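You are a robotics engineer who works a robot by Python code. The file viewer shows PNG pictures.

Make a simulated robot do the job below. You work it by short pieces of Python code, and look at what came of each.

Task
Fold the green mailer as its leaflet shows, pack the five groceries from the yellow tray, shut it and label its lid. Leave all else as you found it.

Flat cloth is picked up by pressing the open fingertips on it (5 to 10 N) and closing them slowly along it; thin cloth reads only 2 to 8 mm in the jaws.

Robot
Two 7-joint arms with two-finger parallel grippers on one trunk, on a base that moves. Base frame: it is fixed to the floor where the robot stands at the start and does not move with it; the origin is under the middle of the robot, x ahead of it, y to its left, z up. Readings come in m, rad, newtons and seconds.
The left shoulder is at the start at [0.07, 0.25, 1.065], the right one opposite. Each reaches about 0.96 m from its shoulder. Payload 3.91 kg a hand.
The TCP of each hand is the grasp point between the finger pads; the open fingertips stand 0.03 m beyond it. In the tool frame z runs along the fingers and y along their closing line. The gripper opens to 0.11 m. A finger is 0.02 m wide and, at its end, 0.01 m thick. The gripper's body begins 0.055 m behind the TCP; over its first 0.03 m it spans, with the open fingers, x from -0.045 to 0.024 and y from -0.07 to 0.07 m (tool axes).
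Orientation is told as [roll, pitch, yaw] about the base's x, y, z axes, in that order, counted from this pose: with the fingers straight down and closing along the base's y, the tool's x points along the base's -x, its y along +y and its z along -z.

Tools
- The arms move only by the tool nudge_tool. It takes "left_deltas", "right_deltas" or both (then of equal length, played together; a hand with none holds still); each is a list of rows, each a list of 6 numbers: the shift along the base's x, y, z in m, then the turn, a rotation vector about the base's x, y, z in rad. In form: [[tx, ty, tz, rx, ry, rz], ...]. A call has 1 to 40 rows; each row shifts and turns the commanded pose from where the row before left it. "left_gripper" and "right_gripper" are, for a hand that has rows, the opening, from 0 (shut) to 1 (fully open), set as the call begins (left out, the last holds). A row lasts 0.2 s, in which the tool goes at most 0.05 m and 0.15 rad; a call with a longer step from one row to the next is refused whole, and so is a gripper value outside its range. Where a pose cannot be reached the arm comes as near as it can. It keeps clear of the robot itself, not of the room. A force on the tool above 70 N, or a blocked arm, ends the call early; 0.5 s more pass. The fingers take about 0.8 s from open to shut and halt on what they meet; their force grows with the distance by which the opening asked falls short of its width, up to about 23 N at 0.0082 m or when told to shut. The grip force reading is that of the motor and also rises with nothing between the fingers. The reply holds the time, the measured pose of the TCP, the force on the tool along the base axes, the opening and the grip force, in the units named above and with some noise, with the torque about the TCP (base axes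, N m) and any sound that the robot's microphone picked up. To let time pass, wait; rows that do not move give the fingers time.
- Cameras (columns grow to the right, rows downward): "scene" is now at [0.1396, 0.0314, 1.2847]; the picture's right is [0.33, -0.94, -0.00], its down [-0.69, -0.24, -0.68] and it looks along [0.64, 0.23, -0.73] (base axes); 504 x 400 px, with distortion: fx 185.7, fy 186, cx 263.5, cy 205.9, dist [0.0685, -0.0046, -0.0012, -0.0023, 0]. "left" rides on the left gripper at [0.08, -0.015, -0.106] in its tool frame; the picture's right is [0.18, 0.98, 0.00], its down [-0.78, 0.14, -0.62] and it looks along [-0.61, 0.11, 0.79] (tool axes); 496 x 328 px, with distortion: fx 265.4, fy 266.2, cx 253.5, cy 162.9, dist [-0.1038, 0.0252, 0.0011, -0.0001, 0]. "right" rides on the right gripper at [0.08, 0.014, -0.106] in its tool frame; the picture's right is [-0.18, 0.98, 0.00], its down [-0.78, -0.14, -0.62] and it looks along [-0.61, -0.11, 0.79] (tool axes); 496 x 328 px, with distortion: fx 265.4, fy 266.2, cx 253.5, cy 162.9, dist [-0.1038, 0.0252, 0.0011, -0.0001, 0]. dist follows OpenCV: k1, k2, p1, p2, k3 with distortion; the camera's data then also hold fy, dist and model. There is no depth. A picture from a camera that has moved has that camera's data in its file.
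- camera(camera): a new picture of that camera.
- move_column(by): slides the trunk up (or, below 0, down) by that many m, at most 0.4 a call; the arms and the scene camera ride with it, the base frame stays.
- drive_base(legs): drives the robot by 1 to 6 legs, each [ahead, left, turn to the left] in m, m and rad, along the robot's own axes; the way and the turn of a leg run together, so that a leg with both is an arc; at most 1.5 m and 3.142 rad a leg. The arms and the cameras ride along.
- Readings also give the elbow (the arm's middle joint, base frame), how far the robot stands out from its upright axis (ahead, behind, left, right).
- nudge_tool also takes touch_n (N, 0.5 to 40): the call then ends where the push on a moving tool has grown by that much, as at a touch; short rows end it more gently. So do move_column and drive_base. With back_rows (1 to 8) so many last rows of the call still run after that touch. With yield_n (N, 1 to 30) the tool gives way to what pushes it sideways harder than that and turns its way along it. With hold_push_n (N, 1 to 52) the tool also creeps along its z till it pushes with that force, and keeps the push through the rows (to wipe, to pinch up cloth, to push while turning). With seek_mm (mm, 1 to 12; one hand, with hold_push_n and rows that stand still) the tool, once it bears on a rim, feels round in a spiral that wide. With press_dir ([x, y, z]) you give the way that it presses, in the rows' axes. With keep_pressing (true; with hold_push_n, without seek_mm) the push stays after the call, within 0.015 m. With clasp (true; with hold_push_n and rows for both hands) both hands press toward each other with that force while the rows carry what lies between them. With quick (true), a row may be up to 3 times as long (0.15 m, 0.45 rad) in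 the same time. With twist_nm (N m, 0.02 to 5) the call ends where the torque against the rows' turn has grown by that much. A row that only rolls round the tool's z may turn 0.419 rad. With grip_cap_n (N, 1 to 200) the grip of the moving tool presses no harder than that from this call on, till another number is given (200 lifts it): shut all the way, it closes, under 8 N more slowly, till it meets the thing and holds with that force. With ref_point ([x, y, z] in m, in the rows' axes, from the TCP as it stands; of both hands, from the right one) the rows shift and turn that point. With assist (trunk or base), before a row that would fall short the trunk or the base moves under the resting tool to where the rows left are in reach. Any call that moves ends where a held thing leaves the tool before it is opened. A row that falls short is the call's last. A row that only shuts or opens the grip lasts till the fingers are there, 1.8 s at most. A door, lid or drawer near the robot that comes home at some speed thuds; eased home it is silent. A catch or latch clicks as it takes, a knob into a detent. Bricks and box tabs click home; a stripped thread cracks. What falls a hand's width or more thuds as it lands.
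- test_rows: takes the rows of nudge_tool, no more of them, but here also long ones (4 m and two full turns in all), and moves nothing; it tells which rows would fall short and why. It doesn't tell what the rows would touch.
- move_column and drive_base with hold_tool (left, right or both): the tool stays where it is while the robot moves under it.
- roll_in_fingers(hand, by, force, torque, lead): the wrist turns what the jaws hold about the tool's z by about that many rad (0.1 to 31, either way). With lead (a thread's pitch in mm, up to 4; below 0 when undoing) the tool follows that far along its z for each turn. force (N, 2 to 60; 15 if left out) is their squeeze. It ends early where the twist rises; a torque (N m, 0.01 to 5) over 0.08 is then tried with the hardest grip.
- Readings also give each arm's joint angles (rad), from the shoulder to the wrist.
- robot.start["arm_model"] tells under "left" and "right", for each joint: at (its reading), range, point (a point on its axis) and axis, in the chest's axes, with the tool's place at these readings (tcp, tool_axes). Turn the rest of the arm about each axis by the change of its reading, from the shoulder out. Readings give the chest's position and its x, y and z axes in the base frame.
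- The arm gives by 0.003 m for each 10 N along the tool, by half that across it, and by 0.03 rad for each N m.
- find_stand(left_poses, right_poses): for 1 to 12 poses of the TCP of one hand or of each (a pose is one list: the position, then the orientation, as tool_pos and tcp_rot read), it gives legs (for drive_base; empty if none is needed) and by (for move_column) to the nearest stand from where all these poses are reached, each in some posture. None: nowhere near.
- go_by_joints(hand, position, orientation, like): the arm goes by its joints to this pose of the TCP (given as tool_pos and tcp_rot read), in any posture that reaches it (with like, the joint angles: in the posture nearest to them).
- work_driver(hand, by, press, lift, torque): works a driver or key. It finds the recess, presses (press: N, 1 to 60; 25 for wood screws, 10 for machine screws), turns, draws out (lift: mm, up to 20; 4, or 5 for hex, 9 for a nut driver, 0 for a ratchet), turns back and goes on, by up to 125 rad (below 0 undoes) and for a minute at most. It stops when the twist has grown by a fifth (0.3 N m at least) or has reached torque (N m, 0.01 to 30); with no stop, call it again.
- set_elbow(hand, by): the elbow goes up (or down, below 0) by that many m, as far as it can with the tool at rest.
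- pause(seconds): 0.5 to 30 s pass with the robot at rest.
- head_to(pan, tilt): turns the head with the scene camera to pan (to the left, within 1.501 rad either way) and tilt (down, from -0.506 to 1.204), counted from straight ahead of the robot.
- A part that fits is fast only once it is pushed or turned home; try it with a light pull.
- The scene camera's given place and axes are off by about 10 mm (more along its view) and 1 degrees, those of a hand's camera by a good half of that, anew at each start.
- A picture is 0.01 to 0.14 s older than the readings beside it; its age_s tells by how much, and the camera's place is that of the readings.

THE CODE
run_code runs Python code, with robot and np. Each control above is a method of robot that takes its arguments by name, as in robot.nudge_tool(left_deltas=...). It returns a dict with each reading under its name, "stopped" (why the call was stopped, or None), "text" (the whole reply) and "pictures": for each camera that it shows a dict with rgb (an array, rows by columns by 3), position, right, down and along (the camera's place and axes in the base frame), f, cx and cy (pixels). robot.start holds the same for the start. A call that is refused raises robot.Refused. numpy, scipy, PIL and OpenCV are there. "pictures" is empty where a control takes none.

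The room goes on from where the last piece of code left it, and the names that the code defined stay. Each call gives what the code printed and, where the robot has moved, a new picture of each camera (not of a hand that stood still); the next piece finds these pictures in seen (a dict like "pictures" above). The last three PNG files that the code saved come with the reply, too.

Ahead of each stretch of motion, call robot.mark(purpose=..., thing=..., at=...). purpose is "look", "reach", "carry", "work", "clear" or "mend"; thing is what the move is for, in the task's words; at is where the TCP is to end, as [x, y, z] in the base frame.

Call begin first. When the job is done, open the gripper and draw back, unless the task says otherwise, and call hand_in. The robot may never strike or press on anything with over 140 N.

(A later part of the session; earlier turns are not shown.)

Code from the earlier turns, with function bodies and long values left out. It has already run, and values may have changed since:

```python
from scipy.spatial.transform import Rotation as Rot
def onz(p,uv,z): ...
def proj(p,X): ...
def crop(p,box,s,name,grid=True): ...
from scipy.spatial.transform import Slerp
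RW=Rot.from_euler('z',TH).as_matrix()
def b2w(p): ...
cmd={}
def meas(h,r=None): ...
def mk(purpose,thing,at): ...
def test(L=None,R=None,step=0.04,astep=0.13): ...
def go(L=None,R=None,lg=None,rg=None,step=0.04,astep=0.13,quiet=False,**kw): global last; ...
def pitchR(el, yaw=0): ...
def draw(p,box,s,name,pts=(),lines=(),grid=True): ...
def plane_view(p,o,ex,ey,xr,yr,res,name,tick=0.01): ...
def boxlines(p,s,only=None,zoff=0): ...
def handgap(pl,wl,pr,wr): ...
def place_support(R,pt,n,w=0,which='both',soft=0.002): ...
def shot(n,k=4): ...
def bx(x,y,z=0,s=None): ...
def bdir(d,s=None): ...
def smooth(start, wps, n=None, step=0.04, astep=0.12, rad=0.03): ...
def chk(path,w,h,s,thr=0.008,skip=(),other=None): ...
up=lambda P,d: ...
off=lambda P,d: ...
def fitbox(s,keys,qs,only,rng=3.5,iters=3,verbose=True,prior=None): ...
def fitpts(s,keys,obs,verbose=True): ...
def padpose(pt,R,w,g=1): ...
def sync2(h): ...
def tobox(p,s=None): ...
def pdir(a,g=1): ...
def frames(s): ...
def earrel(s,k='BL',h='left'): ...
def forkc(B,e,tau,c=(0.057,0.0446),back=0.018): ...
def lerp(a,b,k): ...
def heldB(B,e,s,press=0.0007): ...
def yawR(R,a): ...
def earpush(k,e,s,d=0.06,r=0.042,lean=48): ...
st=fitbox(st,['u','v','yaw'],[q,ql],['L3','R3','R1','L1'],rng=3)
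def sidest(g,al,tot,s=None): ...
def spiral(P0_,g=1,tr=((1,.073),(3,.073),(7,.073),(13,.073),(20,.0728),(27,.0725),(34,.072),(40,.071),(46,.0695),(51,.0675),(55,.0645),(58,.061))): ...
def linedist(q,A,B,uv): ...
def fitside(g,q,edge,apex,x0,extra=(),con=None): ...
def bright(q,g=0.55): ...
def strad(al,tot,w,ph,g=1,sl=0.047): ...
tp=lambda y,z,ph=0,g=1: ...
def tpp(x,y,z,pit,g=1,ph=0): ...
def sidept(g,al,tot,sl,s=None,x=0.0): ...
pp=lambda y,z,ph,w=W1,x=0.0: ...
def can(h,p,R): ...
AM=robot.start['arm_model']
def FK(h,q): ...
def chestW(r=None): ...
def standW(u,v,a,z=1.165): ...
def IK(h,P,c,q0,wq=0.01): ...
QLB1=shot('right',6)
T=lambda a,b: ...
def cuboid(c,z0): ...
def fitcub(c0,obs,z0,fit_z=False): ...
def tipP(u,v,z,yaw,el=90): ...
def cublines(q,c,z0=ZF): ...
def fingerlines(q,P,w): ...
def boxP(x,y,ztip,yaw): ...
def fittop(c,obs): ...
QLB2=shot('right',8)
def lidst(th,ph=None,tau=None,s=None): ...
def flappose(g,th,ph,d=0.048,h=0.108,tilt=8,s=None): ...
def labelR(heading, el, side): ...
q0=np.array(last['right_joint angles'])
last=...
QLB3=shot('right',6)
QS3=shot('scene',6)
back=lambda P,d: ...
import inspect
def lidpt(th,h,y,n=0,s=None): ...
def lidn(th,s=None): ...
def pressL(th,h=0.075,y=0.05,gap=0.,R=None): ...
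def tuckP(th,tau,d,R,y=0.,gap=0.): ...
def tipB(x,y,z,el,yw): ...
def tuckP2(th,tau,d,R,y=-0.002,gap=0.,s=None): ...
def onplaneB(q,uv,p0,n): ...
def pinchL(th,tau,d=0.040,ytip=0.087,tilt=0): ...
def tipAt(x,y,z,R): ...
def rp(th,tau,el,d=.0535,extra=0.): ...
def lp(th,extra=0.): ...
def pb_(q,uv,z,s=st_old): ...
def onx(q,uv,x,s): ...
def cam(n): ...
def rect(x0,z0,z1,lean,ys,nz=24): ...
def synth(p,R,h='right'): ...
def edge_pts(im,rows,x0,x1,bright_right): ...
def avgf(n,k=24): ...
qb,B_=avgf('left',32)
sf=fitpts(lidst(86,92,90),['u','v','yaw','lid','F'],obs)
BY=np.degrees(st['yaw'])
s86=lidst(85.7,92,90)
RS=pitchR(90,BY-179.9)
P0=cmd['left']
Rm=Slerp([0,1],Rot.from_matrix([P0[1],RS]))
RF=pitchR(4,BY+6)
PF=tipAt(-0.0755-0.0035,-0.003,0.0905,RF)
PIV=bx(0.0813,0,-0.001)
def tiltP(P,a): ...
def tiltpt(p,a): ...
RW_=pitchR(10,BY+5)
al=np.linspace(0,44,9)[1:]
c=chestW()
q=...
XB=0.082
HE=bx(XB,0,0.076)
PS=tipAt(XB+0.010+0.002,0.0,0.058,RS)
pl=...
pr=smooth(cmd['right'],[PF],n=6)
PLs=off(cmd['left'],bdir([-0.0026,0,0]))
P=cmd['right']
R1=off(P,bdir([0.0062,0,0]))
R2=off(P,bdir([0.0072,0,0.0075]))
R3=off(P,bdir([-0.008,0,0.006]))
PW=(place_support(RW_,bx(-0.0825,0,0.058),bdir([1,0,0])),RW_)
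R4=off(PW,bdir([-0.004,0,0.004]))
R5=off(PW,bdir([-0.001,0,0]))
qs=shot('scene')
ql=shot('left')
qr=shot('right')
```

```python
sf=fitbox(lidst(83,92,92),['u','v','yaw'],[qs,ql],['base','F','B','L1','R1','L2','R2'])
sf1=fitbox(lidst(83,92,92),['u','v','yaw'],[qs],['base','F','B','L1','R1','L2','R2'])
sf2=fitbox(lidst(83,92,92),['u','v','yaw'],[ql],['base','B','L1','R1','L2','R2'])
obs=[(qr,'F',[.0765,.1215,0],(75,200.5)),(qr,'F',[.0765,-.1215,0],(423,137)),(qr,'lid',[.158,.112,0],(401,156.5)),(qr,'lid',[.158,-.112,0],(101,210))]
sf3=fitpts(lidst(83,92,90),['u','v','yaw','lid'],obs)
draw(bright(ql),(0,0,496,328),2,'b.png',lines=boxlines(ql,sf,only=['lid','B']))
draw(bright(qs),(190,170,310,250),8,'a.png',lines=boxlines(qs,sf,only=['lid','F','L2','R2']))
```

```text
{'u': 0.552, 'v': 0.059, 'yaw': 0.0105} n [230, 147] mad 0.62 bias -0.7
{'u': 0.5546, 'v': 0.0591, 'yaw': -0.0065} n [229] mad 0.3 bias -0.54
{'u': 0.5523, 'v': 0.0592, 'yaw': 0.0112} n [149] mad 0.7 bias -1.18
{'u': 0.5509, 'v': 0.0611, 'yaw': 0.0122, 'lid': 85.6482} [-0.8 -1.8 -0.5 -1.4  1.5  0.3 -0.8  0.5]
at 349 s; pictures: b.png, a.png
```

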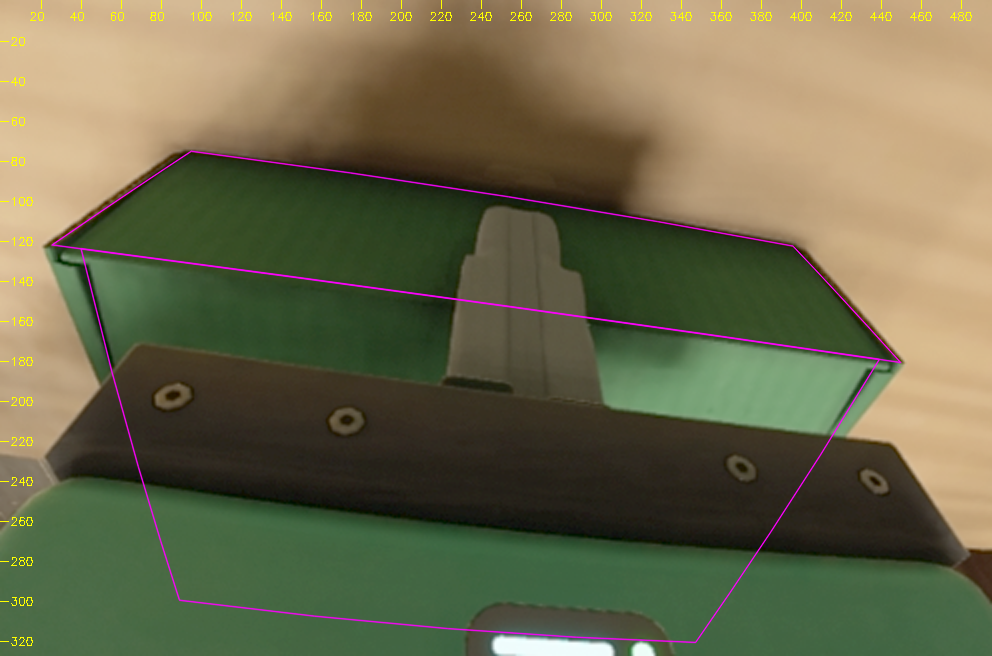

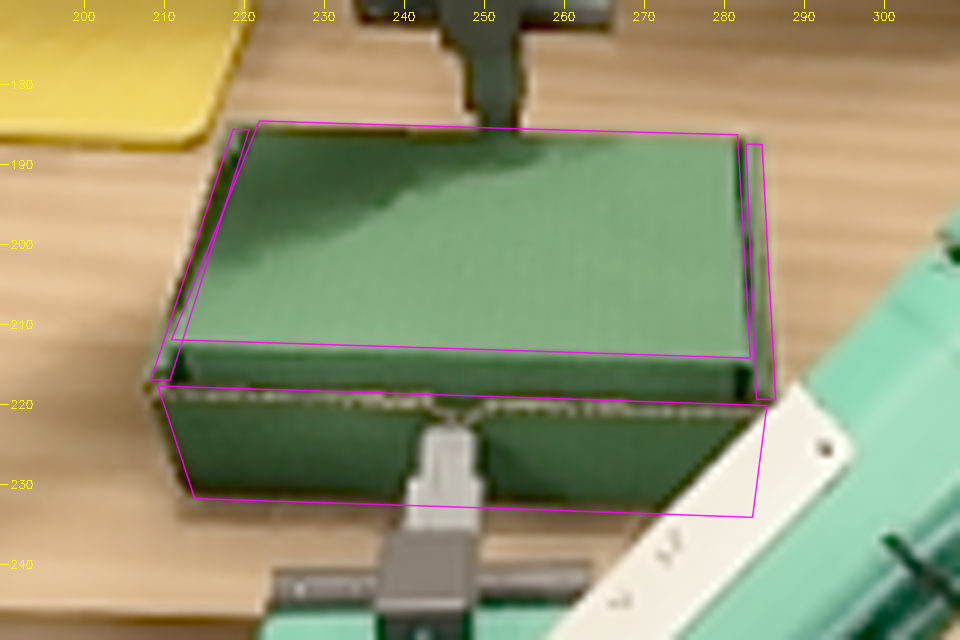

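```python
st.update(u=0.551,v=0.060,yaw=0.011);BY=np.degrees(st['yaw']);PIV=bx(0.0808,0,-0.001);HE=bx(0.081,0,0.0755)
PWc=off(cmd['right'],bdir([0.003,0,0]));PSc=cmd['left']
al=[0,2,6,11,16.5,22,27.5,33,38,42,44]
TR=lambda a:tiltP(PWc,a)+(1,);TL=lambda a:(PSc[0]+tiltpt(HE,a)-HE,PSc[1],1)
mk('mend','groceries in the green mailer',TR(44)[0])
go(L=[TL(a) for a in al[:5]],R=[TR(a) for a in al[:5]])
qs=shot('scene');ql=shot('left');qr=shot('right')
crop(bright(qs),(190,160,310,250),8,'a.png')
```

```text
t=350.1 stopped=None
 L p=[0.6646 0.0613 0.9425] z=[ 0.   -0.01 -1.  ] y=[-0.   -1.    0.01] F=[ 2.7  0.1 -1.1] T=[-0.01 -0.07 -0.01] w=0.0002 gf=18.2 q=[ 1.48  0.28 -1.5   1.13  1.47 -1.56 -2.3 ]
 R p=[0.4605 0.0598 0.9683] z=[ 0.89  0.07 -0.45] y=[-0.07  1.    0.02] F=[-2.7 -1.  -1.5] T=[-0.01  0.05 -0.04] w=0.0000 gf=17.8 q=[ 1.68  0.04 -2.    2.04  0.47 -1.67  2.13]
  left joints allow a turn about the tool's z of: [0.524, -5.411]
  right joints allow a turn about the tool's z of: [2.269, -1.92]
at 350 s; pictures: scene, right, left, a.png
```

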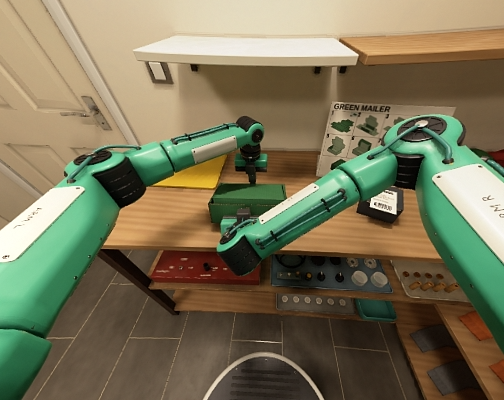

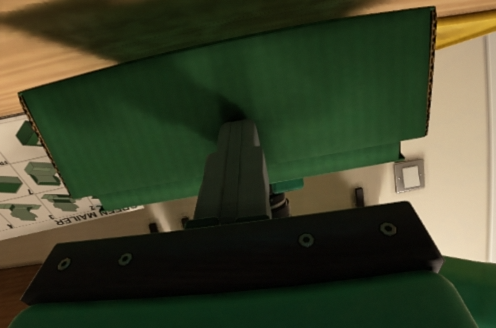

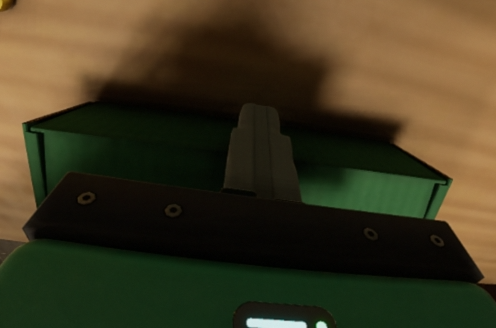

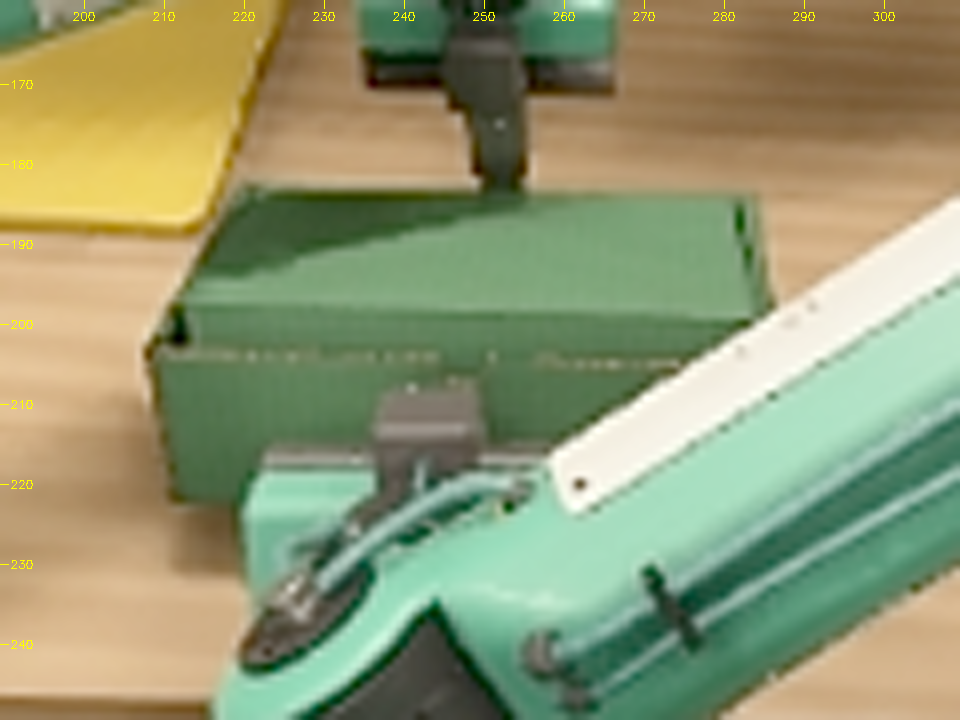

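```python
PWc=off(PWc,bdir([0.003,0,0]))
go(L=[TL(a) for a in [17]+al[5:]+[44,44,44]],R=[TR(a) for a in [17]+al[5:]+[44,44,44]])
qs=shot('scene');ql=shot('left');qr=shot('right')
crop(bright(qs),(190,140,310,250),8,'a.png')
```

```text
t=352.2 stopped=None
 L p=[0.6949 0.0599 0.9248] z=[ 0.   -0.01 -1.  ] y=[-0.   -1.    0.01] F=[ 2.3 -0.4 -1.4] T=[-0.03 -0.06 -0.01] w=0.0002 gf=17.6 q=[ 1.46  0.21 -1.5   0.95  1.46 -1.53 -2.41]
 R p=[0.5346 0.0613 1.0334] z=[ 0.59  0.07 -0.81] y=[-0.06  1.    0.04] F=[-2.4  0.1  1.2] T=[-0.04  0.01 -0.04] w=0.0000 gf=17.7 q=[ 1.77  0.17 -1.74  1.78  1.09 -1.38  1.66]
  left_mean force: [2.82, 0.49, -0.79]
  right_mean force: [-1.6, -0.84, 0.75]
  left joints allow a turn about the tool's z of: [0.524, -5.411]
  right joints allow a turn about the tool's z of: [2.269, -4.712]
at 352 s; pictures: scene, right, left, a.png
```

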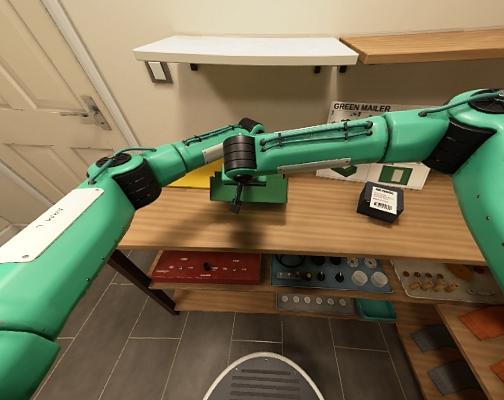

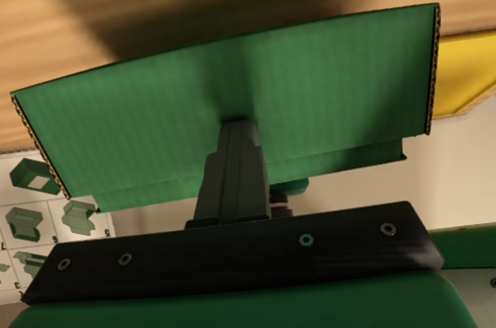

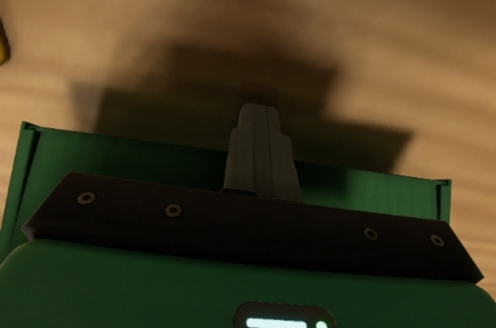

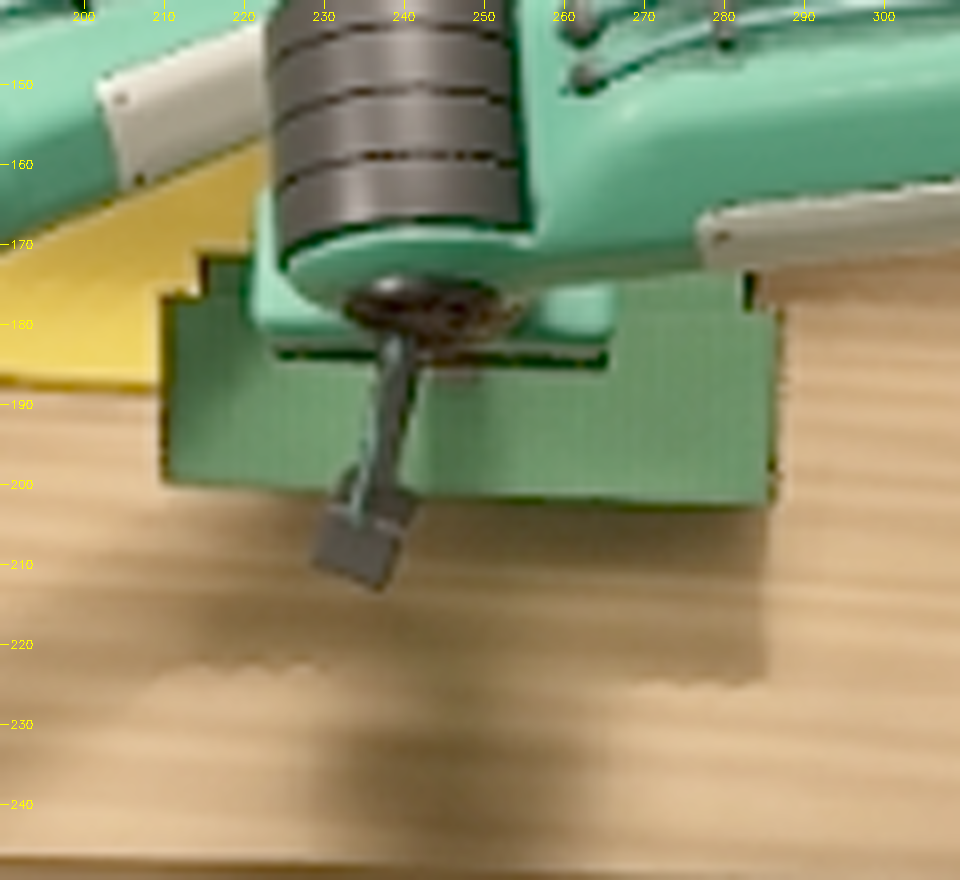

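```python
PW0=PWc
def TR2(a,e): return tiltP(off(PW0,bdir([e,0,0])),a)+(1,)
dn=[42,38,33,27.5,22,16.5,11,6.5,3.2,1.2,0,-0.3]
ex=[0.0005,0.001,0.0012,0.0012,0.0012,0.001,0.001,0.0005,0,0,0,-0.001]
mk('carry','green mailer',PWc[0])
go(L=[TL(max(a,0)) for a in dn],R=[TR2(a,e) for a,e in zip(dn,ex)])
qs=shot('scene');ql=shot('left');qr=shot('right')
crop(bright(qs),(190,170,310,250),8,'a.png')
```

```text
t=355.1 stopped=None
 L p=[0.6428 0.0592 0.9479] z=[ 0.   -0.01 -1.  ] y=[-0.   -1.    0.01] F=[ 2.5 -0.   1.5] T=[-0.03 -0.09 -0.01] w=0.0002 gf=18.2 q=[ 1.47  0.32 -1.48  1.24  1.46 -1.58 -2.24]
 R p=[0.441  0.0594 0.9168] z=[ 0.98  0.08 -0.17] y=[-0.08  1.   -0.  ] F=[-0.4 -0.1  1.1] T=[-0.02 -0.03  0.03] w=0.0000 gf=18.1 q=[ 1.59 -0.11 -2.24  1.98  0.18 -1.9   2.31]
  left joints allow a turn about the tool's z of: [0.698, -5.236]
  right joints allow a turn about the tool's z of: [2.094, -1.222]
at 355 s; pictures: scene, right, left, a.png
```

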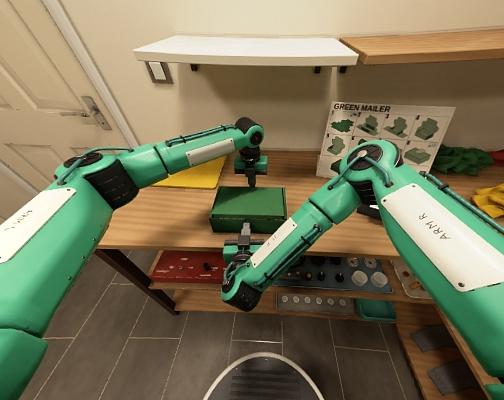

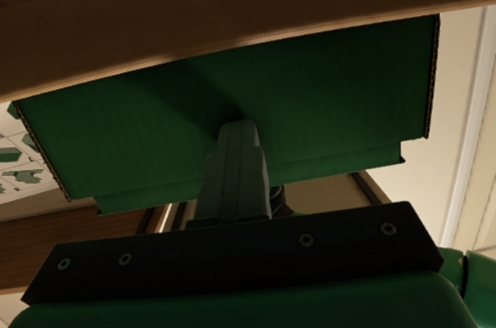

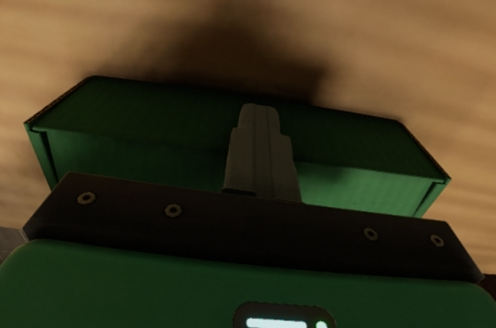

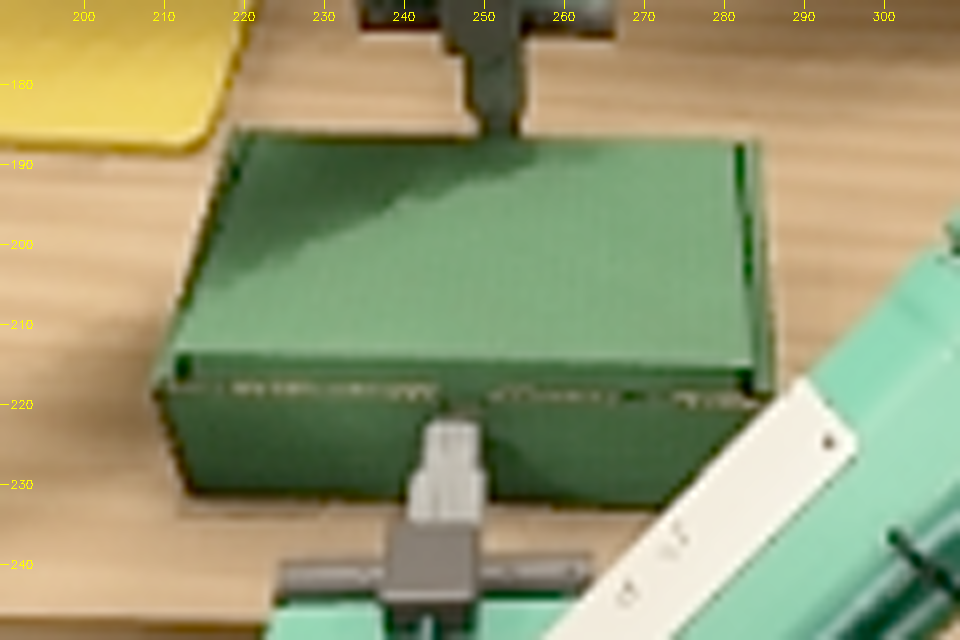

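```python
P=cmd['right'];PRb=(P[0]+bdir([-0.028,-0.012,0.022]),pitchR(10,BY+6));pr=[(P[0]+bdir([-0.009,0,0.001]),P[1],1),PRb+(2,)]
s83=lidst(83,92,92);PE=pressL(83,h=0.135,y=0.0,gap=0.005,R=RS)
P0=cmd['left'];pl=smooth(P0,[off(P0,bdir([0.005,0,0.04])),up(PE,0.008),PE],step=0.035,rad=0.02)
chk(pl,0,'left',s83,thr=0.006,other=(PRb,0))
t=test(L=pl+[(bx(-0.045,0,0.096),RS)],R=pr)
if 'every row' in t['text']:
    mk('reach','lid of the green mailer',PE[0])
    go(L=[P0+(1,)]+pl,R=pr,quiet=True)
    sync2('left');P=cmd['left'];PT=(bx(-0.045,0,0.064+0.03),P[1])
    mk('work','lid of the green mailer',bx(-0.045,0,0.107))
    go(L=[PT+(8,)],touch_n=10)
    print(tobox(meas('left')[0])-[0,0,.03])
    qs=shot('scene');ql=shot('left');qr=shot('right',8);s=lidst(90,92,90)
    crop(bright(qs),(190,170,310,250),8,'a.png')
    crop(bright(ql),(0,0,496,328),2,'b.png')
    draw(bright(qr),(0,0,496,328),2,'c.png',lines=boxlines(qr,s,only=['lid','F']))
```

```text
left 5 [0.506 0.059 0.989] ['lid/tip+ 5.0'] (0.056, 'tip+', 'tip+')
7 rows: every row is in reach
t=359.6 stopped=stopped in row 8 (left hand): the force on the tool changed by as much as was asked; the commanded pose now lies on the row's line, as far along as the tool got
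 L p=[0.5057 0.0585 0.9637] z=[-0.  0. -1.] y=[-0.01 -1.   -0.  ] F=[ 0.8 -0.6  1.8] T=[-0.   -0.08  0.01] w=0.0002 gf=18.1 q=[ 1.46  0.49 -1.46  1.76  1.49 -1.64 -1.9 ]
 R p=[0.4131 0.048  0.9378] z=[ 0.98  0.1  -0.18] y=[-0.11  0.99 -0.  ] F=[-0.3 -0.6 -0.1] T=[-0.02  0.04  0.02] w=0.0000 gf=17.9 q=[ 1.62 -0.09 -2.2   2.11  0.19 -1.96  2.29]
  left joints allow a turn about the tool's z of: [1.047, -4.887]
  stopped in row 8 (left hand): the force on the tool changed by as much as was asked; the commanded pose now lies on the row's line, as far along as the tool got
[-0.0453 -0.001   0.0735]
at 360 s; pictures: scene, right, left, a.png, b.png, c.png
```

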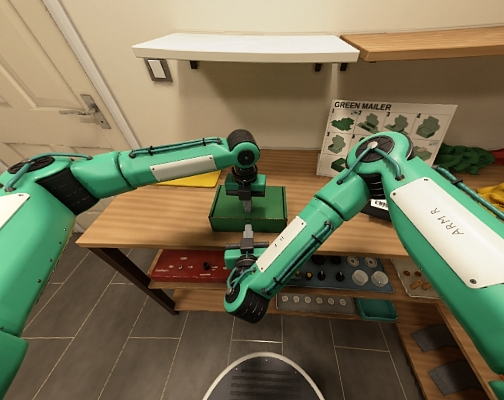

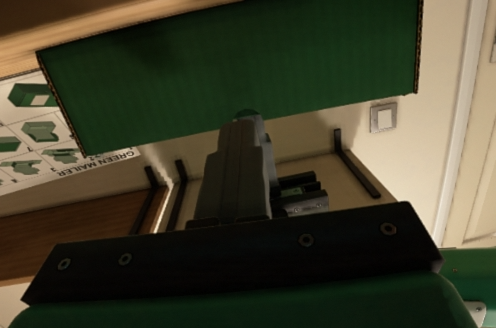

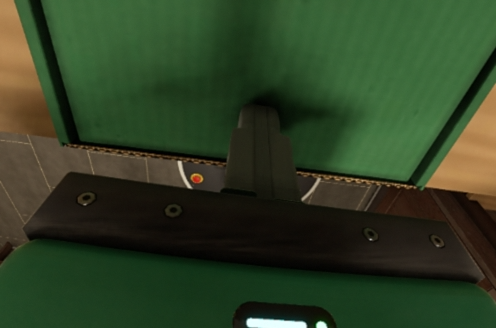

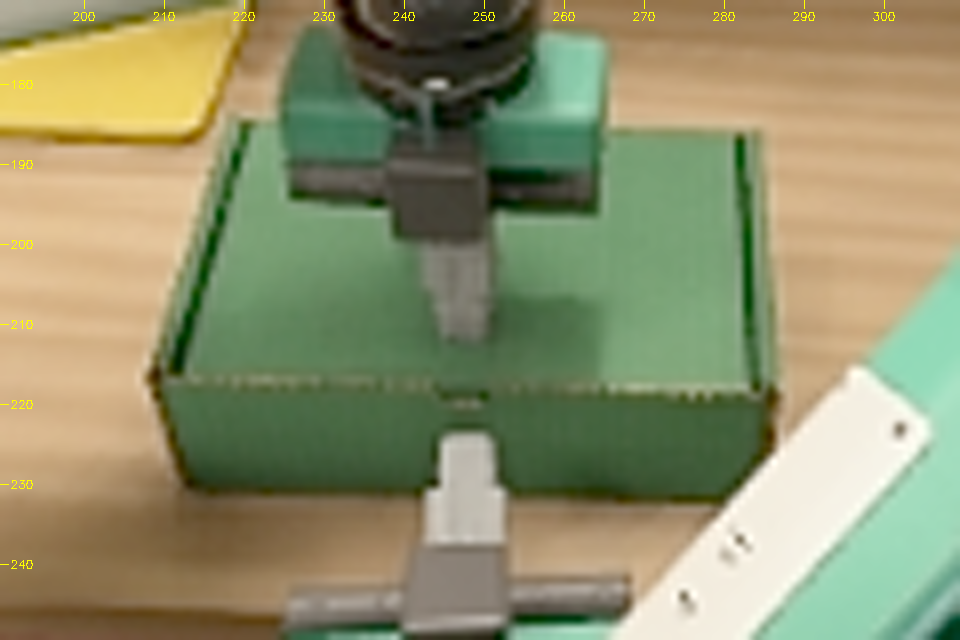

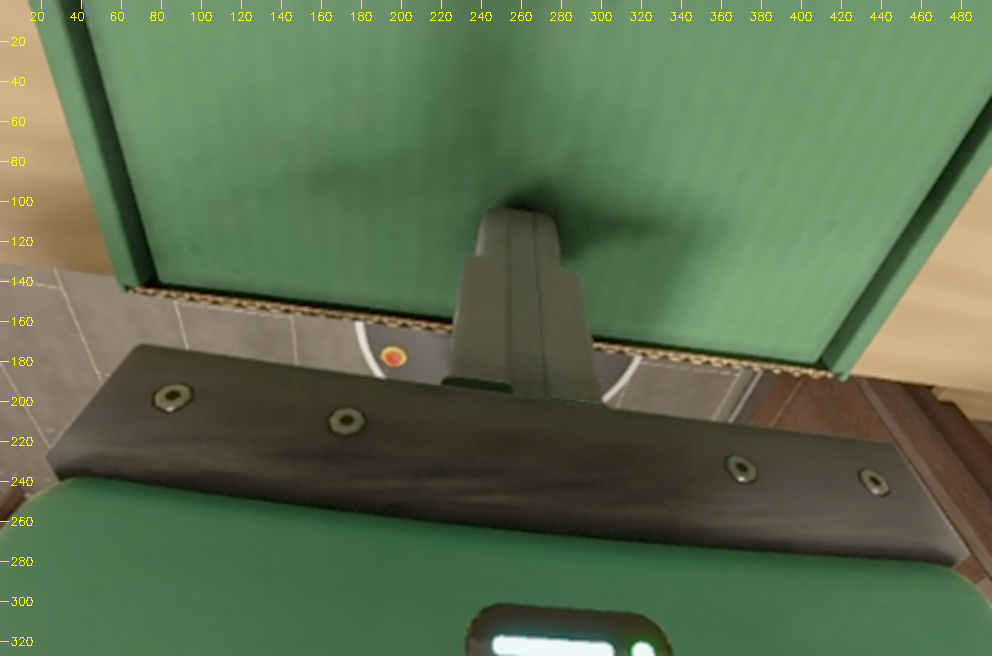

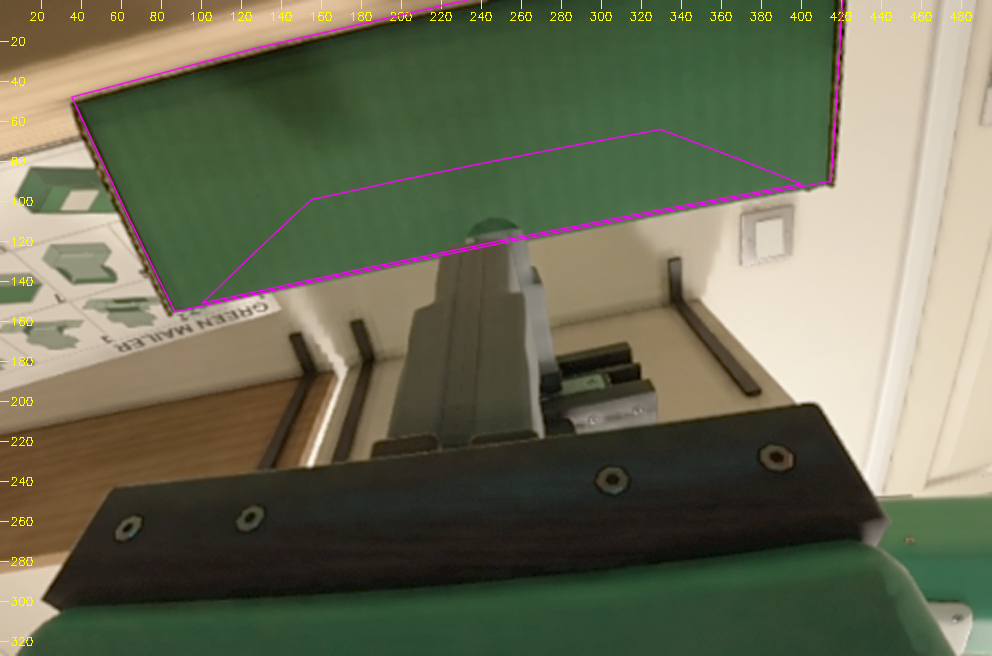

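```python
crop(bright(QLB1,0.7),(0,0,496,328),2,'a.png');crop(bright(QLB3,0.7),(0,0,496,328),2,'b.png');crop(bright(QLB2,0.7),(0,0,496,328),2,'c.png')
```

```text
at 360 s; pictures: a.png, b.png, c.png
```

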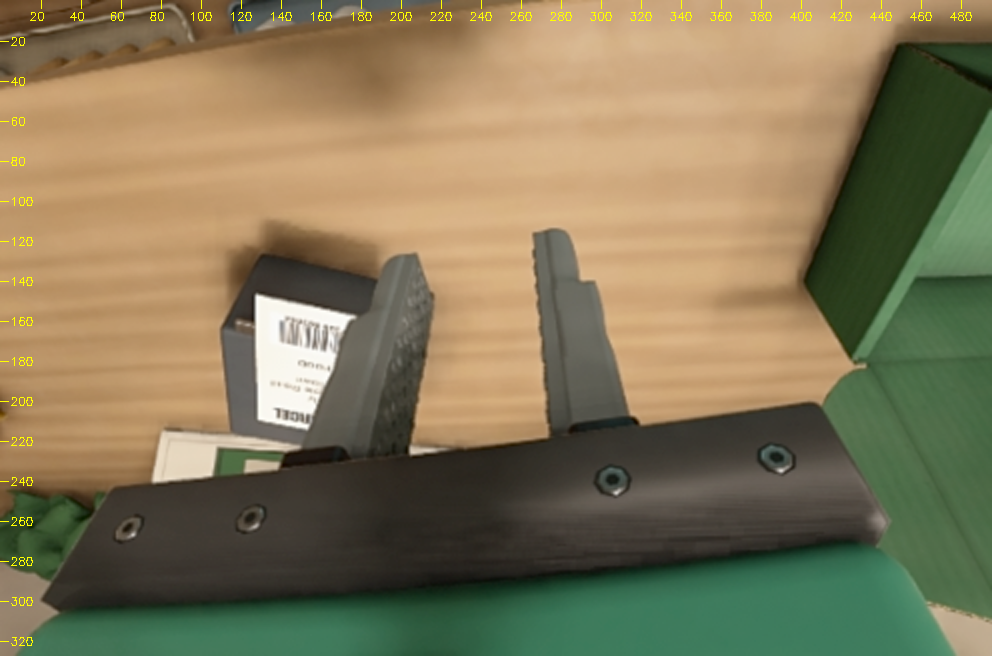

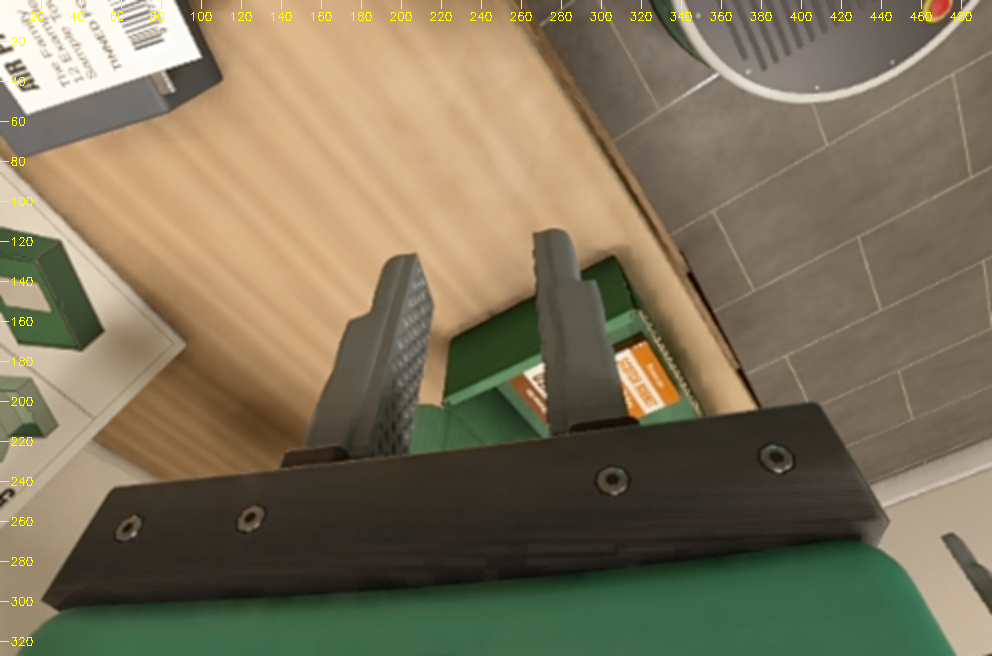

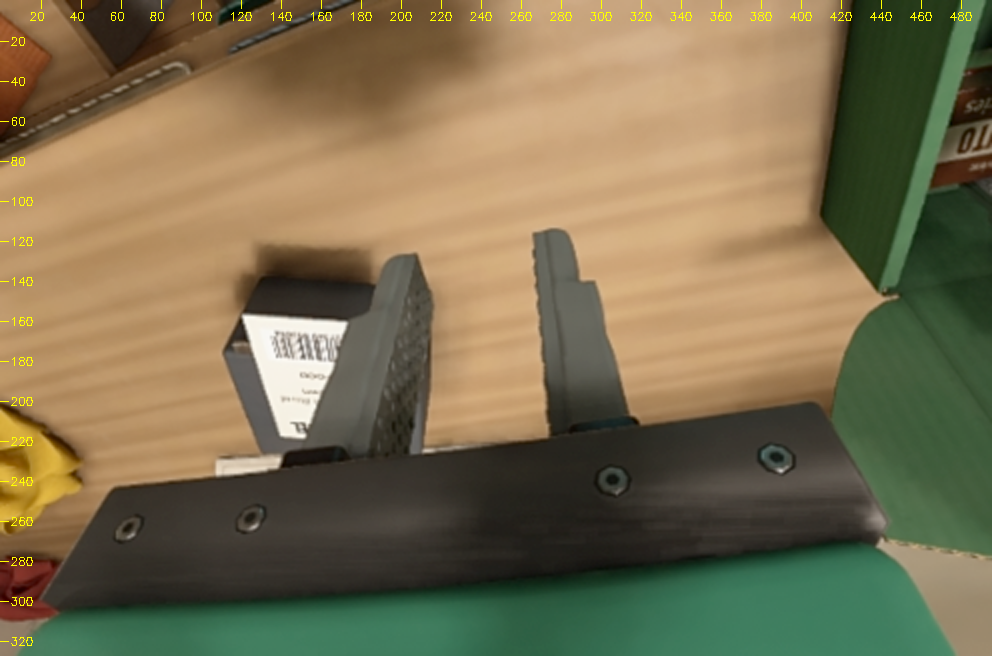

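```python
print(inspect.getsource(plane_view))
crop(bright(QS3,0.8),(310,95,470,235),6,'a.png')
crop(bright(R2,0.8),(0,0,496,328),2,'b.png')
c=chestW();q0=np.array(last['right_joint angles']);print(c[0],AM['right']['range'])
LNL=np.array([0.549,-0.340,0.934]);LNR=np.array([0.520,-0.411,0.934]);hd=-23
dirL=np.array([np.cos(np.radians(hd)),np.sin(np.radians(hd)),0]);LN=(LNL+LNR)/2
for side in(1,-1):
  for dh in(0,20):
    R=labelR(hd+dh,3,side);P=(LN+dirL*0.018-0.03*R[:,2],R)
    Rb=labelR(BY+dh,10,side);Pb=(bx(-0.038,-0.02,0.088)-0.03*Rb[:,2],Rb)
    for nm,PP_ in(('pick',P),('pre',back(P,0.05)),('place',Pb),('away',back(Pb,0.04))):
        for q7 in(q0[6]+1.57*side*0+k for k in(-1.57,1.57,-4.7)):
            qq=q0.copy();qq[6]=q7
            q,e,m,el=IK('right',PP_,c,qq)
            if e<0.01: print(side,dh,nm,q.round(2),round(e,3),round(m,2),el[3].round(2))
```

```text
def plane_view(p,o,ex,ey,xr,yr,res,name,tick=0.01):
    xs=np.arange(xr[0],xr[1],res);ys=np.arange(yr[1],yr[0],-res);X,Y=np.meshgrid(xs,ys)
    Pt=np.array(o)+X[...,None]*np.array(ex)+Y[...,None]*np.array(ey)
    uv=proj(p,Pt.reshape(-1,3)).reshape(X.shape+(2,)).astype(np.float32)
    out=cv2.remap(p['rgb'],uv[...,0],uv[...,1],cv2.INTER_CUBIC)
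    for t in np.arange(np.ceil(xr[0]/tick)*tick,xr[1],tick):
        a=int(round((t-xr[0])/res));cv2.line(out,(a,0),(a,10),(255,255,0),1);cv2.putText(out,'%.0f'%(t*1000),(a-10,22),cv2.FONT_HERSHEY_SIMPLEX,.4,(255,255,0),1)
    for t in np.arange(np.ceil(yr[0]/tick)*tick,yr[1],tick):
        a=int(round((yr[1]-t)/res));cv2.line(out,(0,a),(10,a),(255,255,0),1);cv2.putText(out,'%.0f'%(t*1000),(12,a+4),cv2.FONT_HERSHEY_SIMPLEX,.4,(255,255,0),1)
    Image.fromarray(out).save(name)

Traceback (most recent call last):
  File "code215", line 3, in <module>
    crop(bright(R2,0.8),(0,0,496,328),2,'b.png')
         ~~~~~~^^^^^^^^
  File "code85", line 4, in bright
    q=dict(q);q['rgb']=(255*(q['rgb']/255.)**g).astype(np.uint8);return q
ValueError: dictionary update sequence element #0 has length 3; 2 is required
at 360 s; pictures: a.png
```

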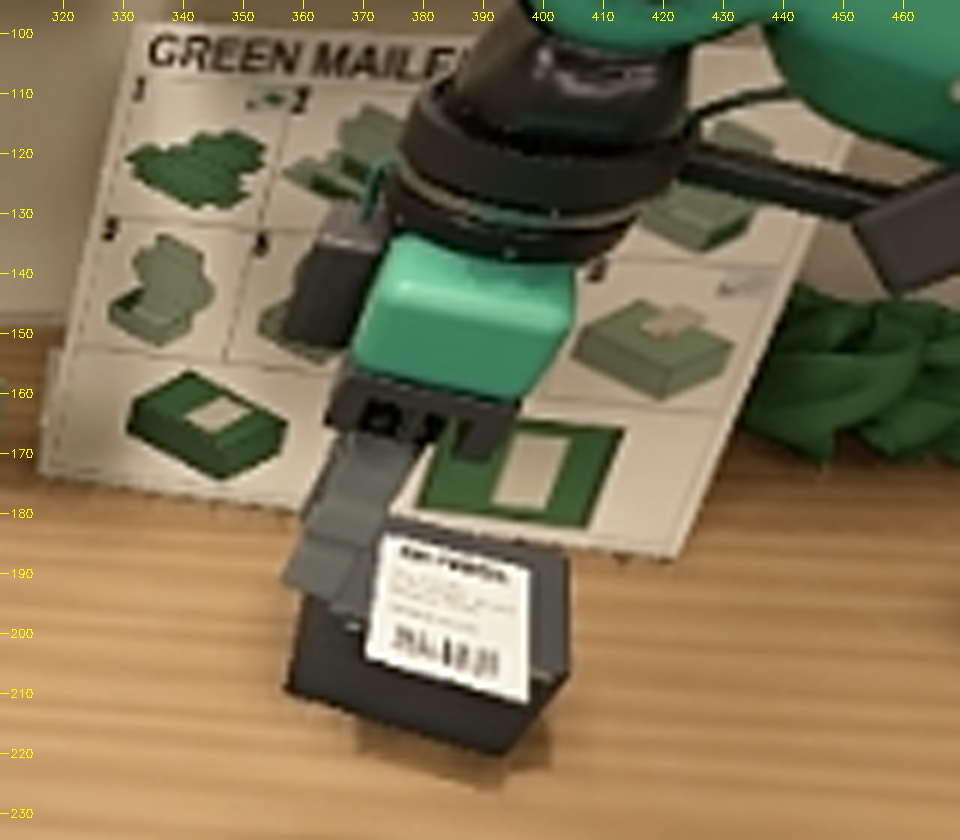

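```python
c=chestW();q0=np.array(last['right_joint angles']);print(c[0],np.round(AM['right']['range'],2))
LNL=np.array([0.549,-0.340,0.934]);LNR=np.array([0.520,-0.411,0.934]);hd=-23
dirL=np.array([np.cos(np.radians(hd)),np.sin(np.radians(hd)),0]);LN=(LNL+LNR)/2
for side in(1,-1):
  for dh in(0,20):
    R=labelR(hd+dh,3,side);P=(LN+dirL*0.018-0.03*R[:,2],R)
    Rb=labelR(BY+dh,10,side);Pb=(bx(-0.038,-0.02,0.088)-0.03*Rb[:,2],Rb)
    for nm,PP_ in(('pick',P),('pre',back(P,0.04)),('place',Pb),('away',back(Pb,0.03))):
        best=None
        for q7 in(-2.5,-1,0.7,2.5):
            qq=q0.copy();qq[6]=q7
            q,e,m,el=IK('right',PP_,c,qq)
            if best is None or e<best[1]-1e-3: best=(q,e,m,el)
        q,e,m,el=best;print(side,dh,nm,q.round(2),round(e,3),round(m,2),el[3].round(2))
```

```text
[-0.0554 -0.0244  1.1678] [[-1.15  2.97]
 [-0.4   2.57]
 [-2.57  2.57]
 [ 0.03  2.51]
 [-2.86  2.86]
 [-2.01  2.01]
 [-3.    3.  ]]
1 0 pick [ 1.78  0.8  -2.57  2.15 -0.18 -1.73 -2.34] 0.0 0.0 [ 0.3  -0.55  1.21]
1 0 pre [ 1.75  0.8  -2.57  2.24 -0.19 -1.85 -2.35] 0.0 0.0 [ 0.3  -0.55  1.2 ]
1 0 place [ 1.64 -0.   -2.15  1.97  0.22 -1.83 -2.49] 0.0 0.17 [ 0.41 -0.25  1.19]
1 0 away [ 1.64 -0.02 -2.14  2.04  0.23 -1.92 -2.48] 0.0 0.09 [ 0.41 -0.24  1.18]
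1 20 pick [ 1.78  1.08 -2.57  2.16 -0.6  -1.29 -2.42] 0.0 0.0 [ 0.21 -0.62  1.19]
1 20 pre [ 1.76  1.16 -2.57  2.26 -0.66 -1.33 -2.47] 0.0 0.0 [ 0.19 -0.64  1.18]
1 20 place [ 1.76  0.11 -2.3   2.09 -0.03 -1.51 -2.43] 0.0 0.26 [ 0.41 -0.3   1.23]
1 20 away [ 1.77  0.11 -2.31  2.18 -0.03 -1.59 -2.43] 0.0 0.26 [ 0.41 -0.3   1.23]
-1 0 pick [ 1.43  1.01 -2.1   2.15 -0.36 -1.65  0.49] 0.0 0.36 [ 0.24 -0.6   1.13]
-1 0 pre [ 1.41  1.01 -2.13  2.24 -0.39 -1.76  0.48] 0.0 0.25 [ 0.24 -0.6   1.12]
-1 0 place [ 2.07 -0.4  -2.5   1.97 -2.48  1.56 -1.93] 0.0 0.0 [ 0.34 -0.1   1.33]
-1 0 away [ 2.07 -0.4  -2.45  2.04 -2.46  1.64 -1.93] 0.0 0.0 [ 0.34 -0.1   1.33]
-1 20 pick [ 1.54  1.2  -2.25  2.16 -0.63 -1.2   0.59] 0.0 0.32 [ 0.18 -0.64  1.15]
-1 20 pre [ 1.55  1.25 -2.31  2.26 -0.68 -1.26  0.57] 0.0 0.26 [ 0.16 -0.65  1.15]
-1 20 place [ 1.28  0.36 -1.82  2.09 -0.27 -1.42  0.14] 0.0 0.42 [ 0.38 -0.39  1.05]
-1 20 away [ 1.28  0.38 -1.84  2.18 -0.28 -1.49  0.13] 0.0 0.34 [ 0.38 -0.4   1.05]
at 360 s; pictures: none, as the robot has not moved
```

```python
sync2('right');sync2('left')
RP=labelR(hd,2,-1);PK=(LN+dirL*0.018-0.03*RP[:,2],RP);PRE=back(PK,0.04)
P0=cmd['right'];Rm=Slerp([0,1],Rot.from_matrix([P0[1],RP]))
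pr=smooth(P0,[(np.array([0.412,-0.10,0.962]),Rm(0.42).as_matrix()),(back(PRE,0.035)[0]+[0,0.01,0.008],Rm(0.97).as_matrix()),PRE],step=0.042,astep=0.14,rad=0.04)
PLw=(bx(0.05,-0.012,0.15+0.03),RS)
pl=smooth(cmd['left'],[up(cmd['left'],0.03),PLw],n=7,rad=0.025)
s90=lidst(91.8,92,90);chk(pr,0.03,'right',s90,thr=0.015)
for P in pr:
    C=np.array([[x,y,z] for x in(.07,.106) for y in(-.002,.034) for z in(-.136,-.097)])@P[1].T+P[0]
    if C[:,2].min()<0.89: print('cam u max',C[:,0].max().round(3),'zmin',C[:,2].min().round(3))
t=test(L=pl,R=pr+[PK])
if 'every row' in t['text']:
    mk('reach','label',PK[0])
    go(L=pl,R=pr,rg=0.03)
    qs=shot('scene');ql=shot('left');qr=shot('right',8)
    crop(bright(qs),(190,140,430,260),4,'a.png')
    crop(bright(ql),(0,0,496,328),2,'b.png')
    crop(bright(qr,0.7),(0,0,496,328),2,'c.png')
```

```text
cam u max 0.305 zmin 0.854
cam u max 0.304 zmin 0.859
cam u max 0.303 zmin 0.865
cam u max 0.302 zmin 0.872
cam u max 0.302 zmin 0.879
cam u max 0.305 zmin 0.883
cam u max 0.311 zmin 0.886
14 rows: every row is in reach
t=366.3 stopped=None
 L p=[0.5989 0.0479 1.0414] z=[-0.  0. -1.] y=[-0.01 -1.   -0.  ] F=[0.5 0.8 0.9] T=[-0.02  0.01 -0.01] w=0.0002 gf=18.1 q=[ 1.57  0.35 -1.4   1.39  1.54 -1.74 -2.13]
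 R p=[ 0.4883 -0.3586  0.9375] z=[ 0.92 -0.39 -0.04] y=[-0.04  0.01 -1.  ] F=[0.4 0.2 0.1] T=[-0.03 -0.    0.06] w=0.0302 gf=0.1 q=[ 0.12  0.82 -0.58  2.24 -0.73 -1.29 -0.21]
  left joints allow a turn about the tool's z of: [0.873, -5.061]
  right joints allow a turn about the tool's z of: [3.316, -3.142]
at 366 s; pictures: scene, right, left, a.png, b.png, c.png
```

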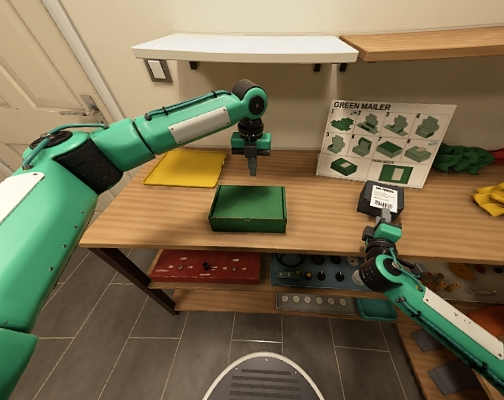

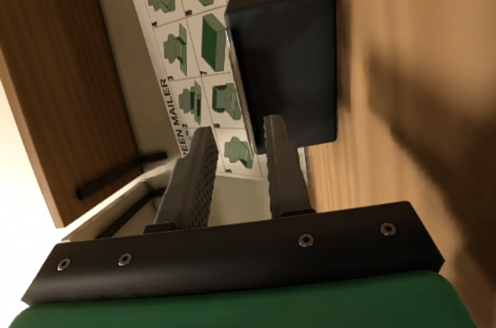

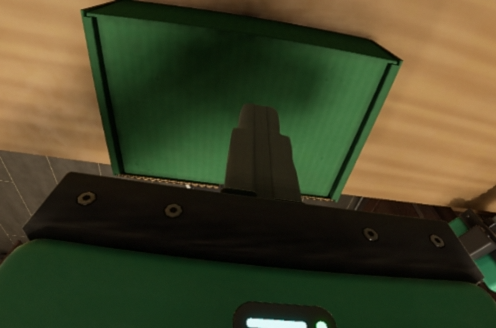

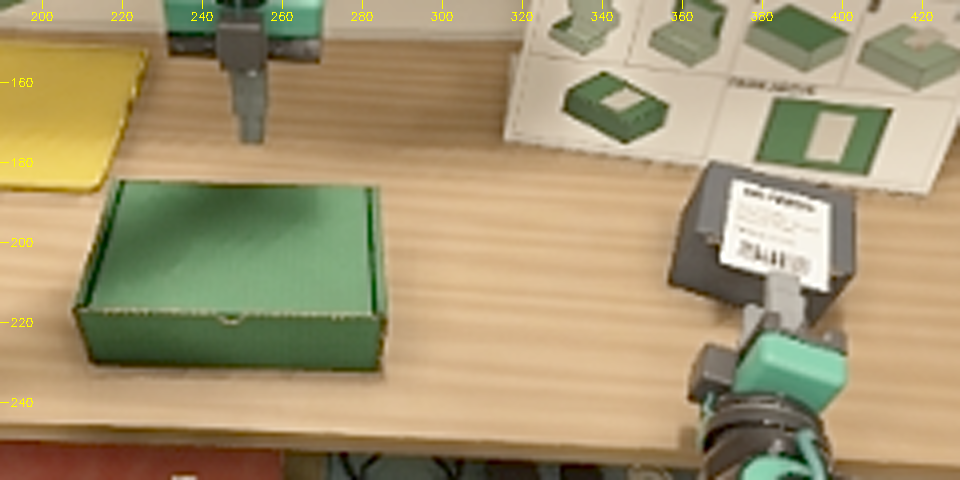

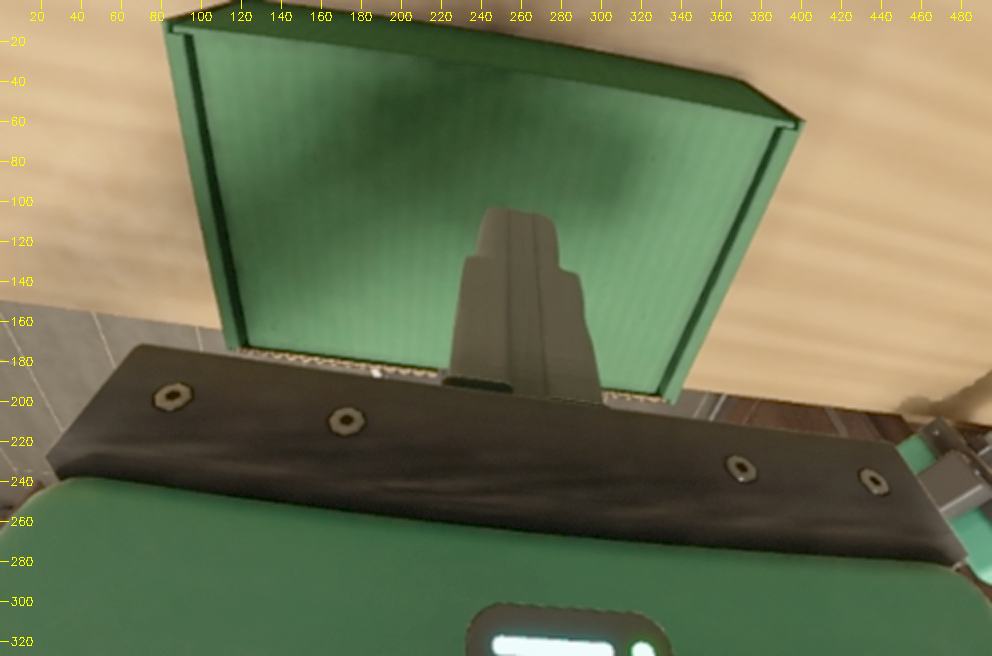

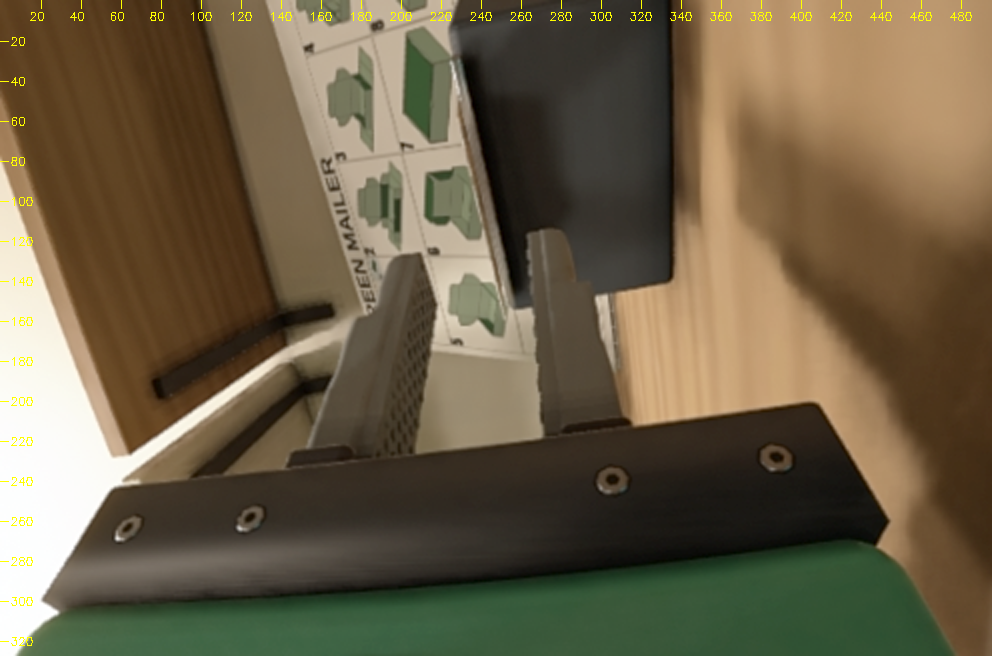

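```python
qr,A=avgf('right',16);qs,As=avgf('scene',16)
lab=lambda z:np.array([LNL,LNR,LNR+dirL*.119,LNL+dirL*.119,LNL])+[0,0,z]
L3=np.concatenate([np.linspace(a,b,6) for a,b in zip(lab(0)[:-1],lab(0)[1:])])
crop(bright(qr,0.6),(190,0,300,170),6,'a.png')
draw(bright(qr,0.6),(190,0,300,170),6,'b.png',lines=[proj(qr,L3@RW.T)])
draw(bright(qs,0.8),(350,155,420,230),12,'c.png',lines=[proj(qs,L3@RW.T)])
print(b2w(qr['position']))
```

```text
[ 0.3631 -0.3923  0.9185]
at 366 s; pictures: a.png, b.png, c.png
```

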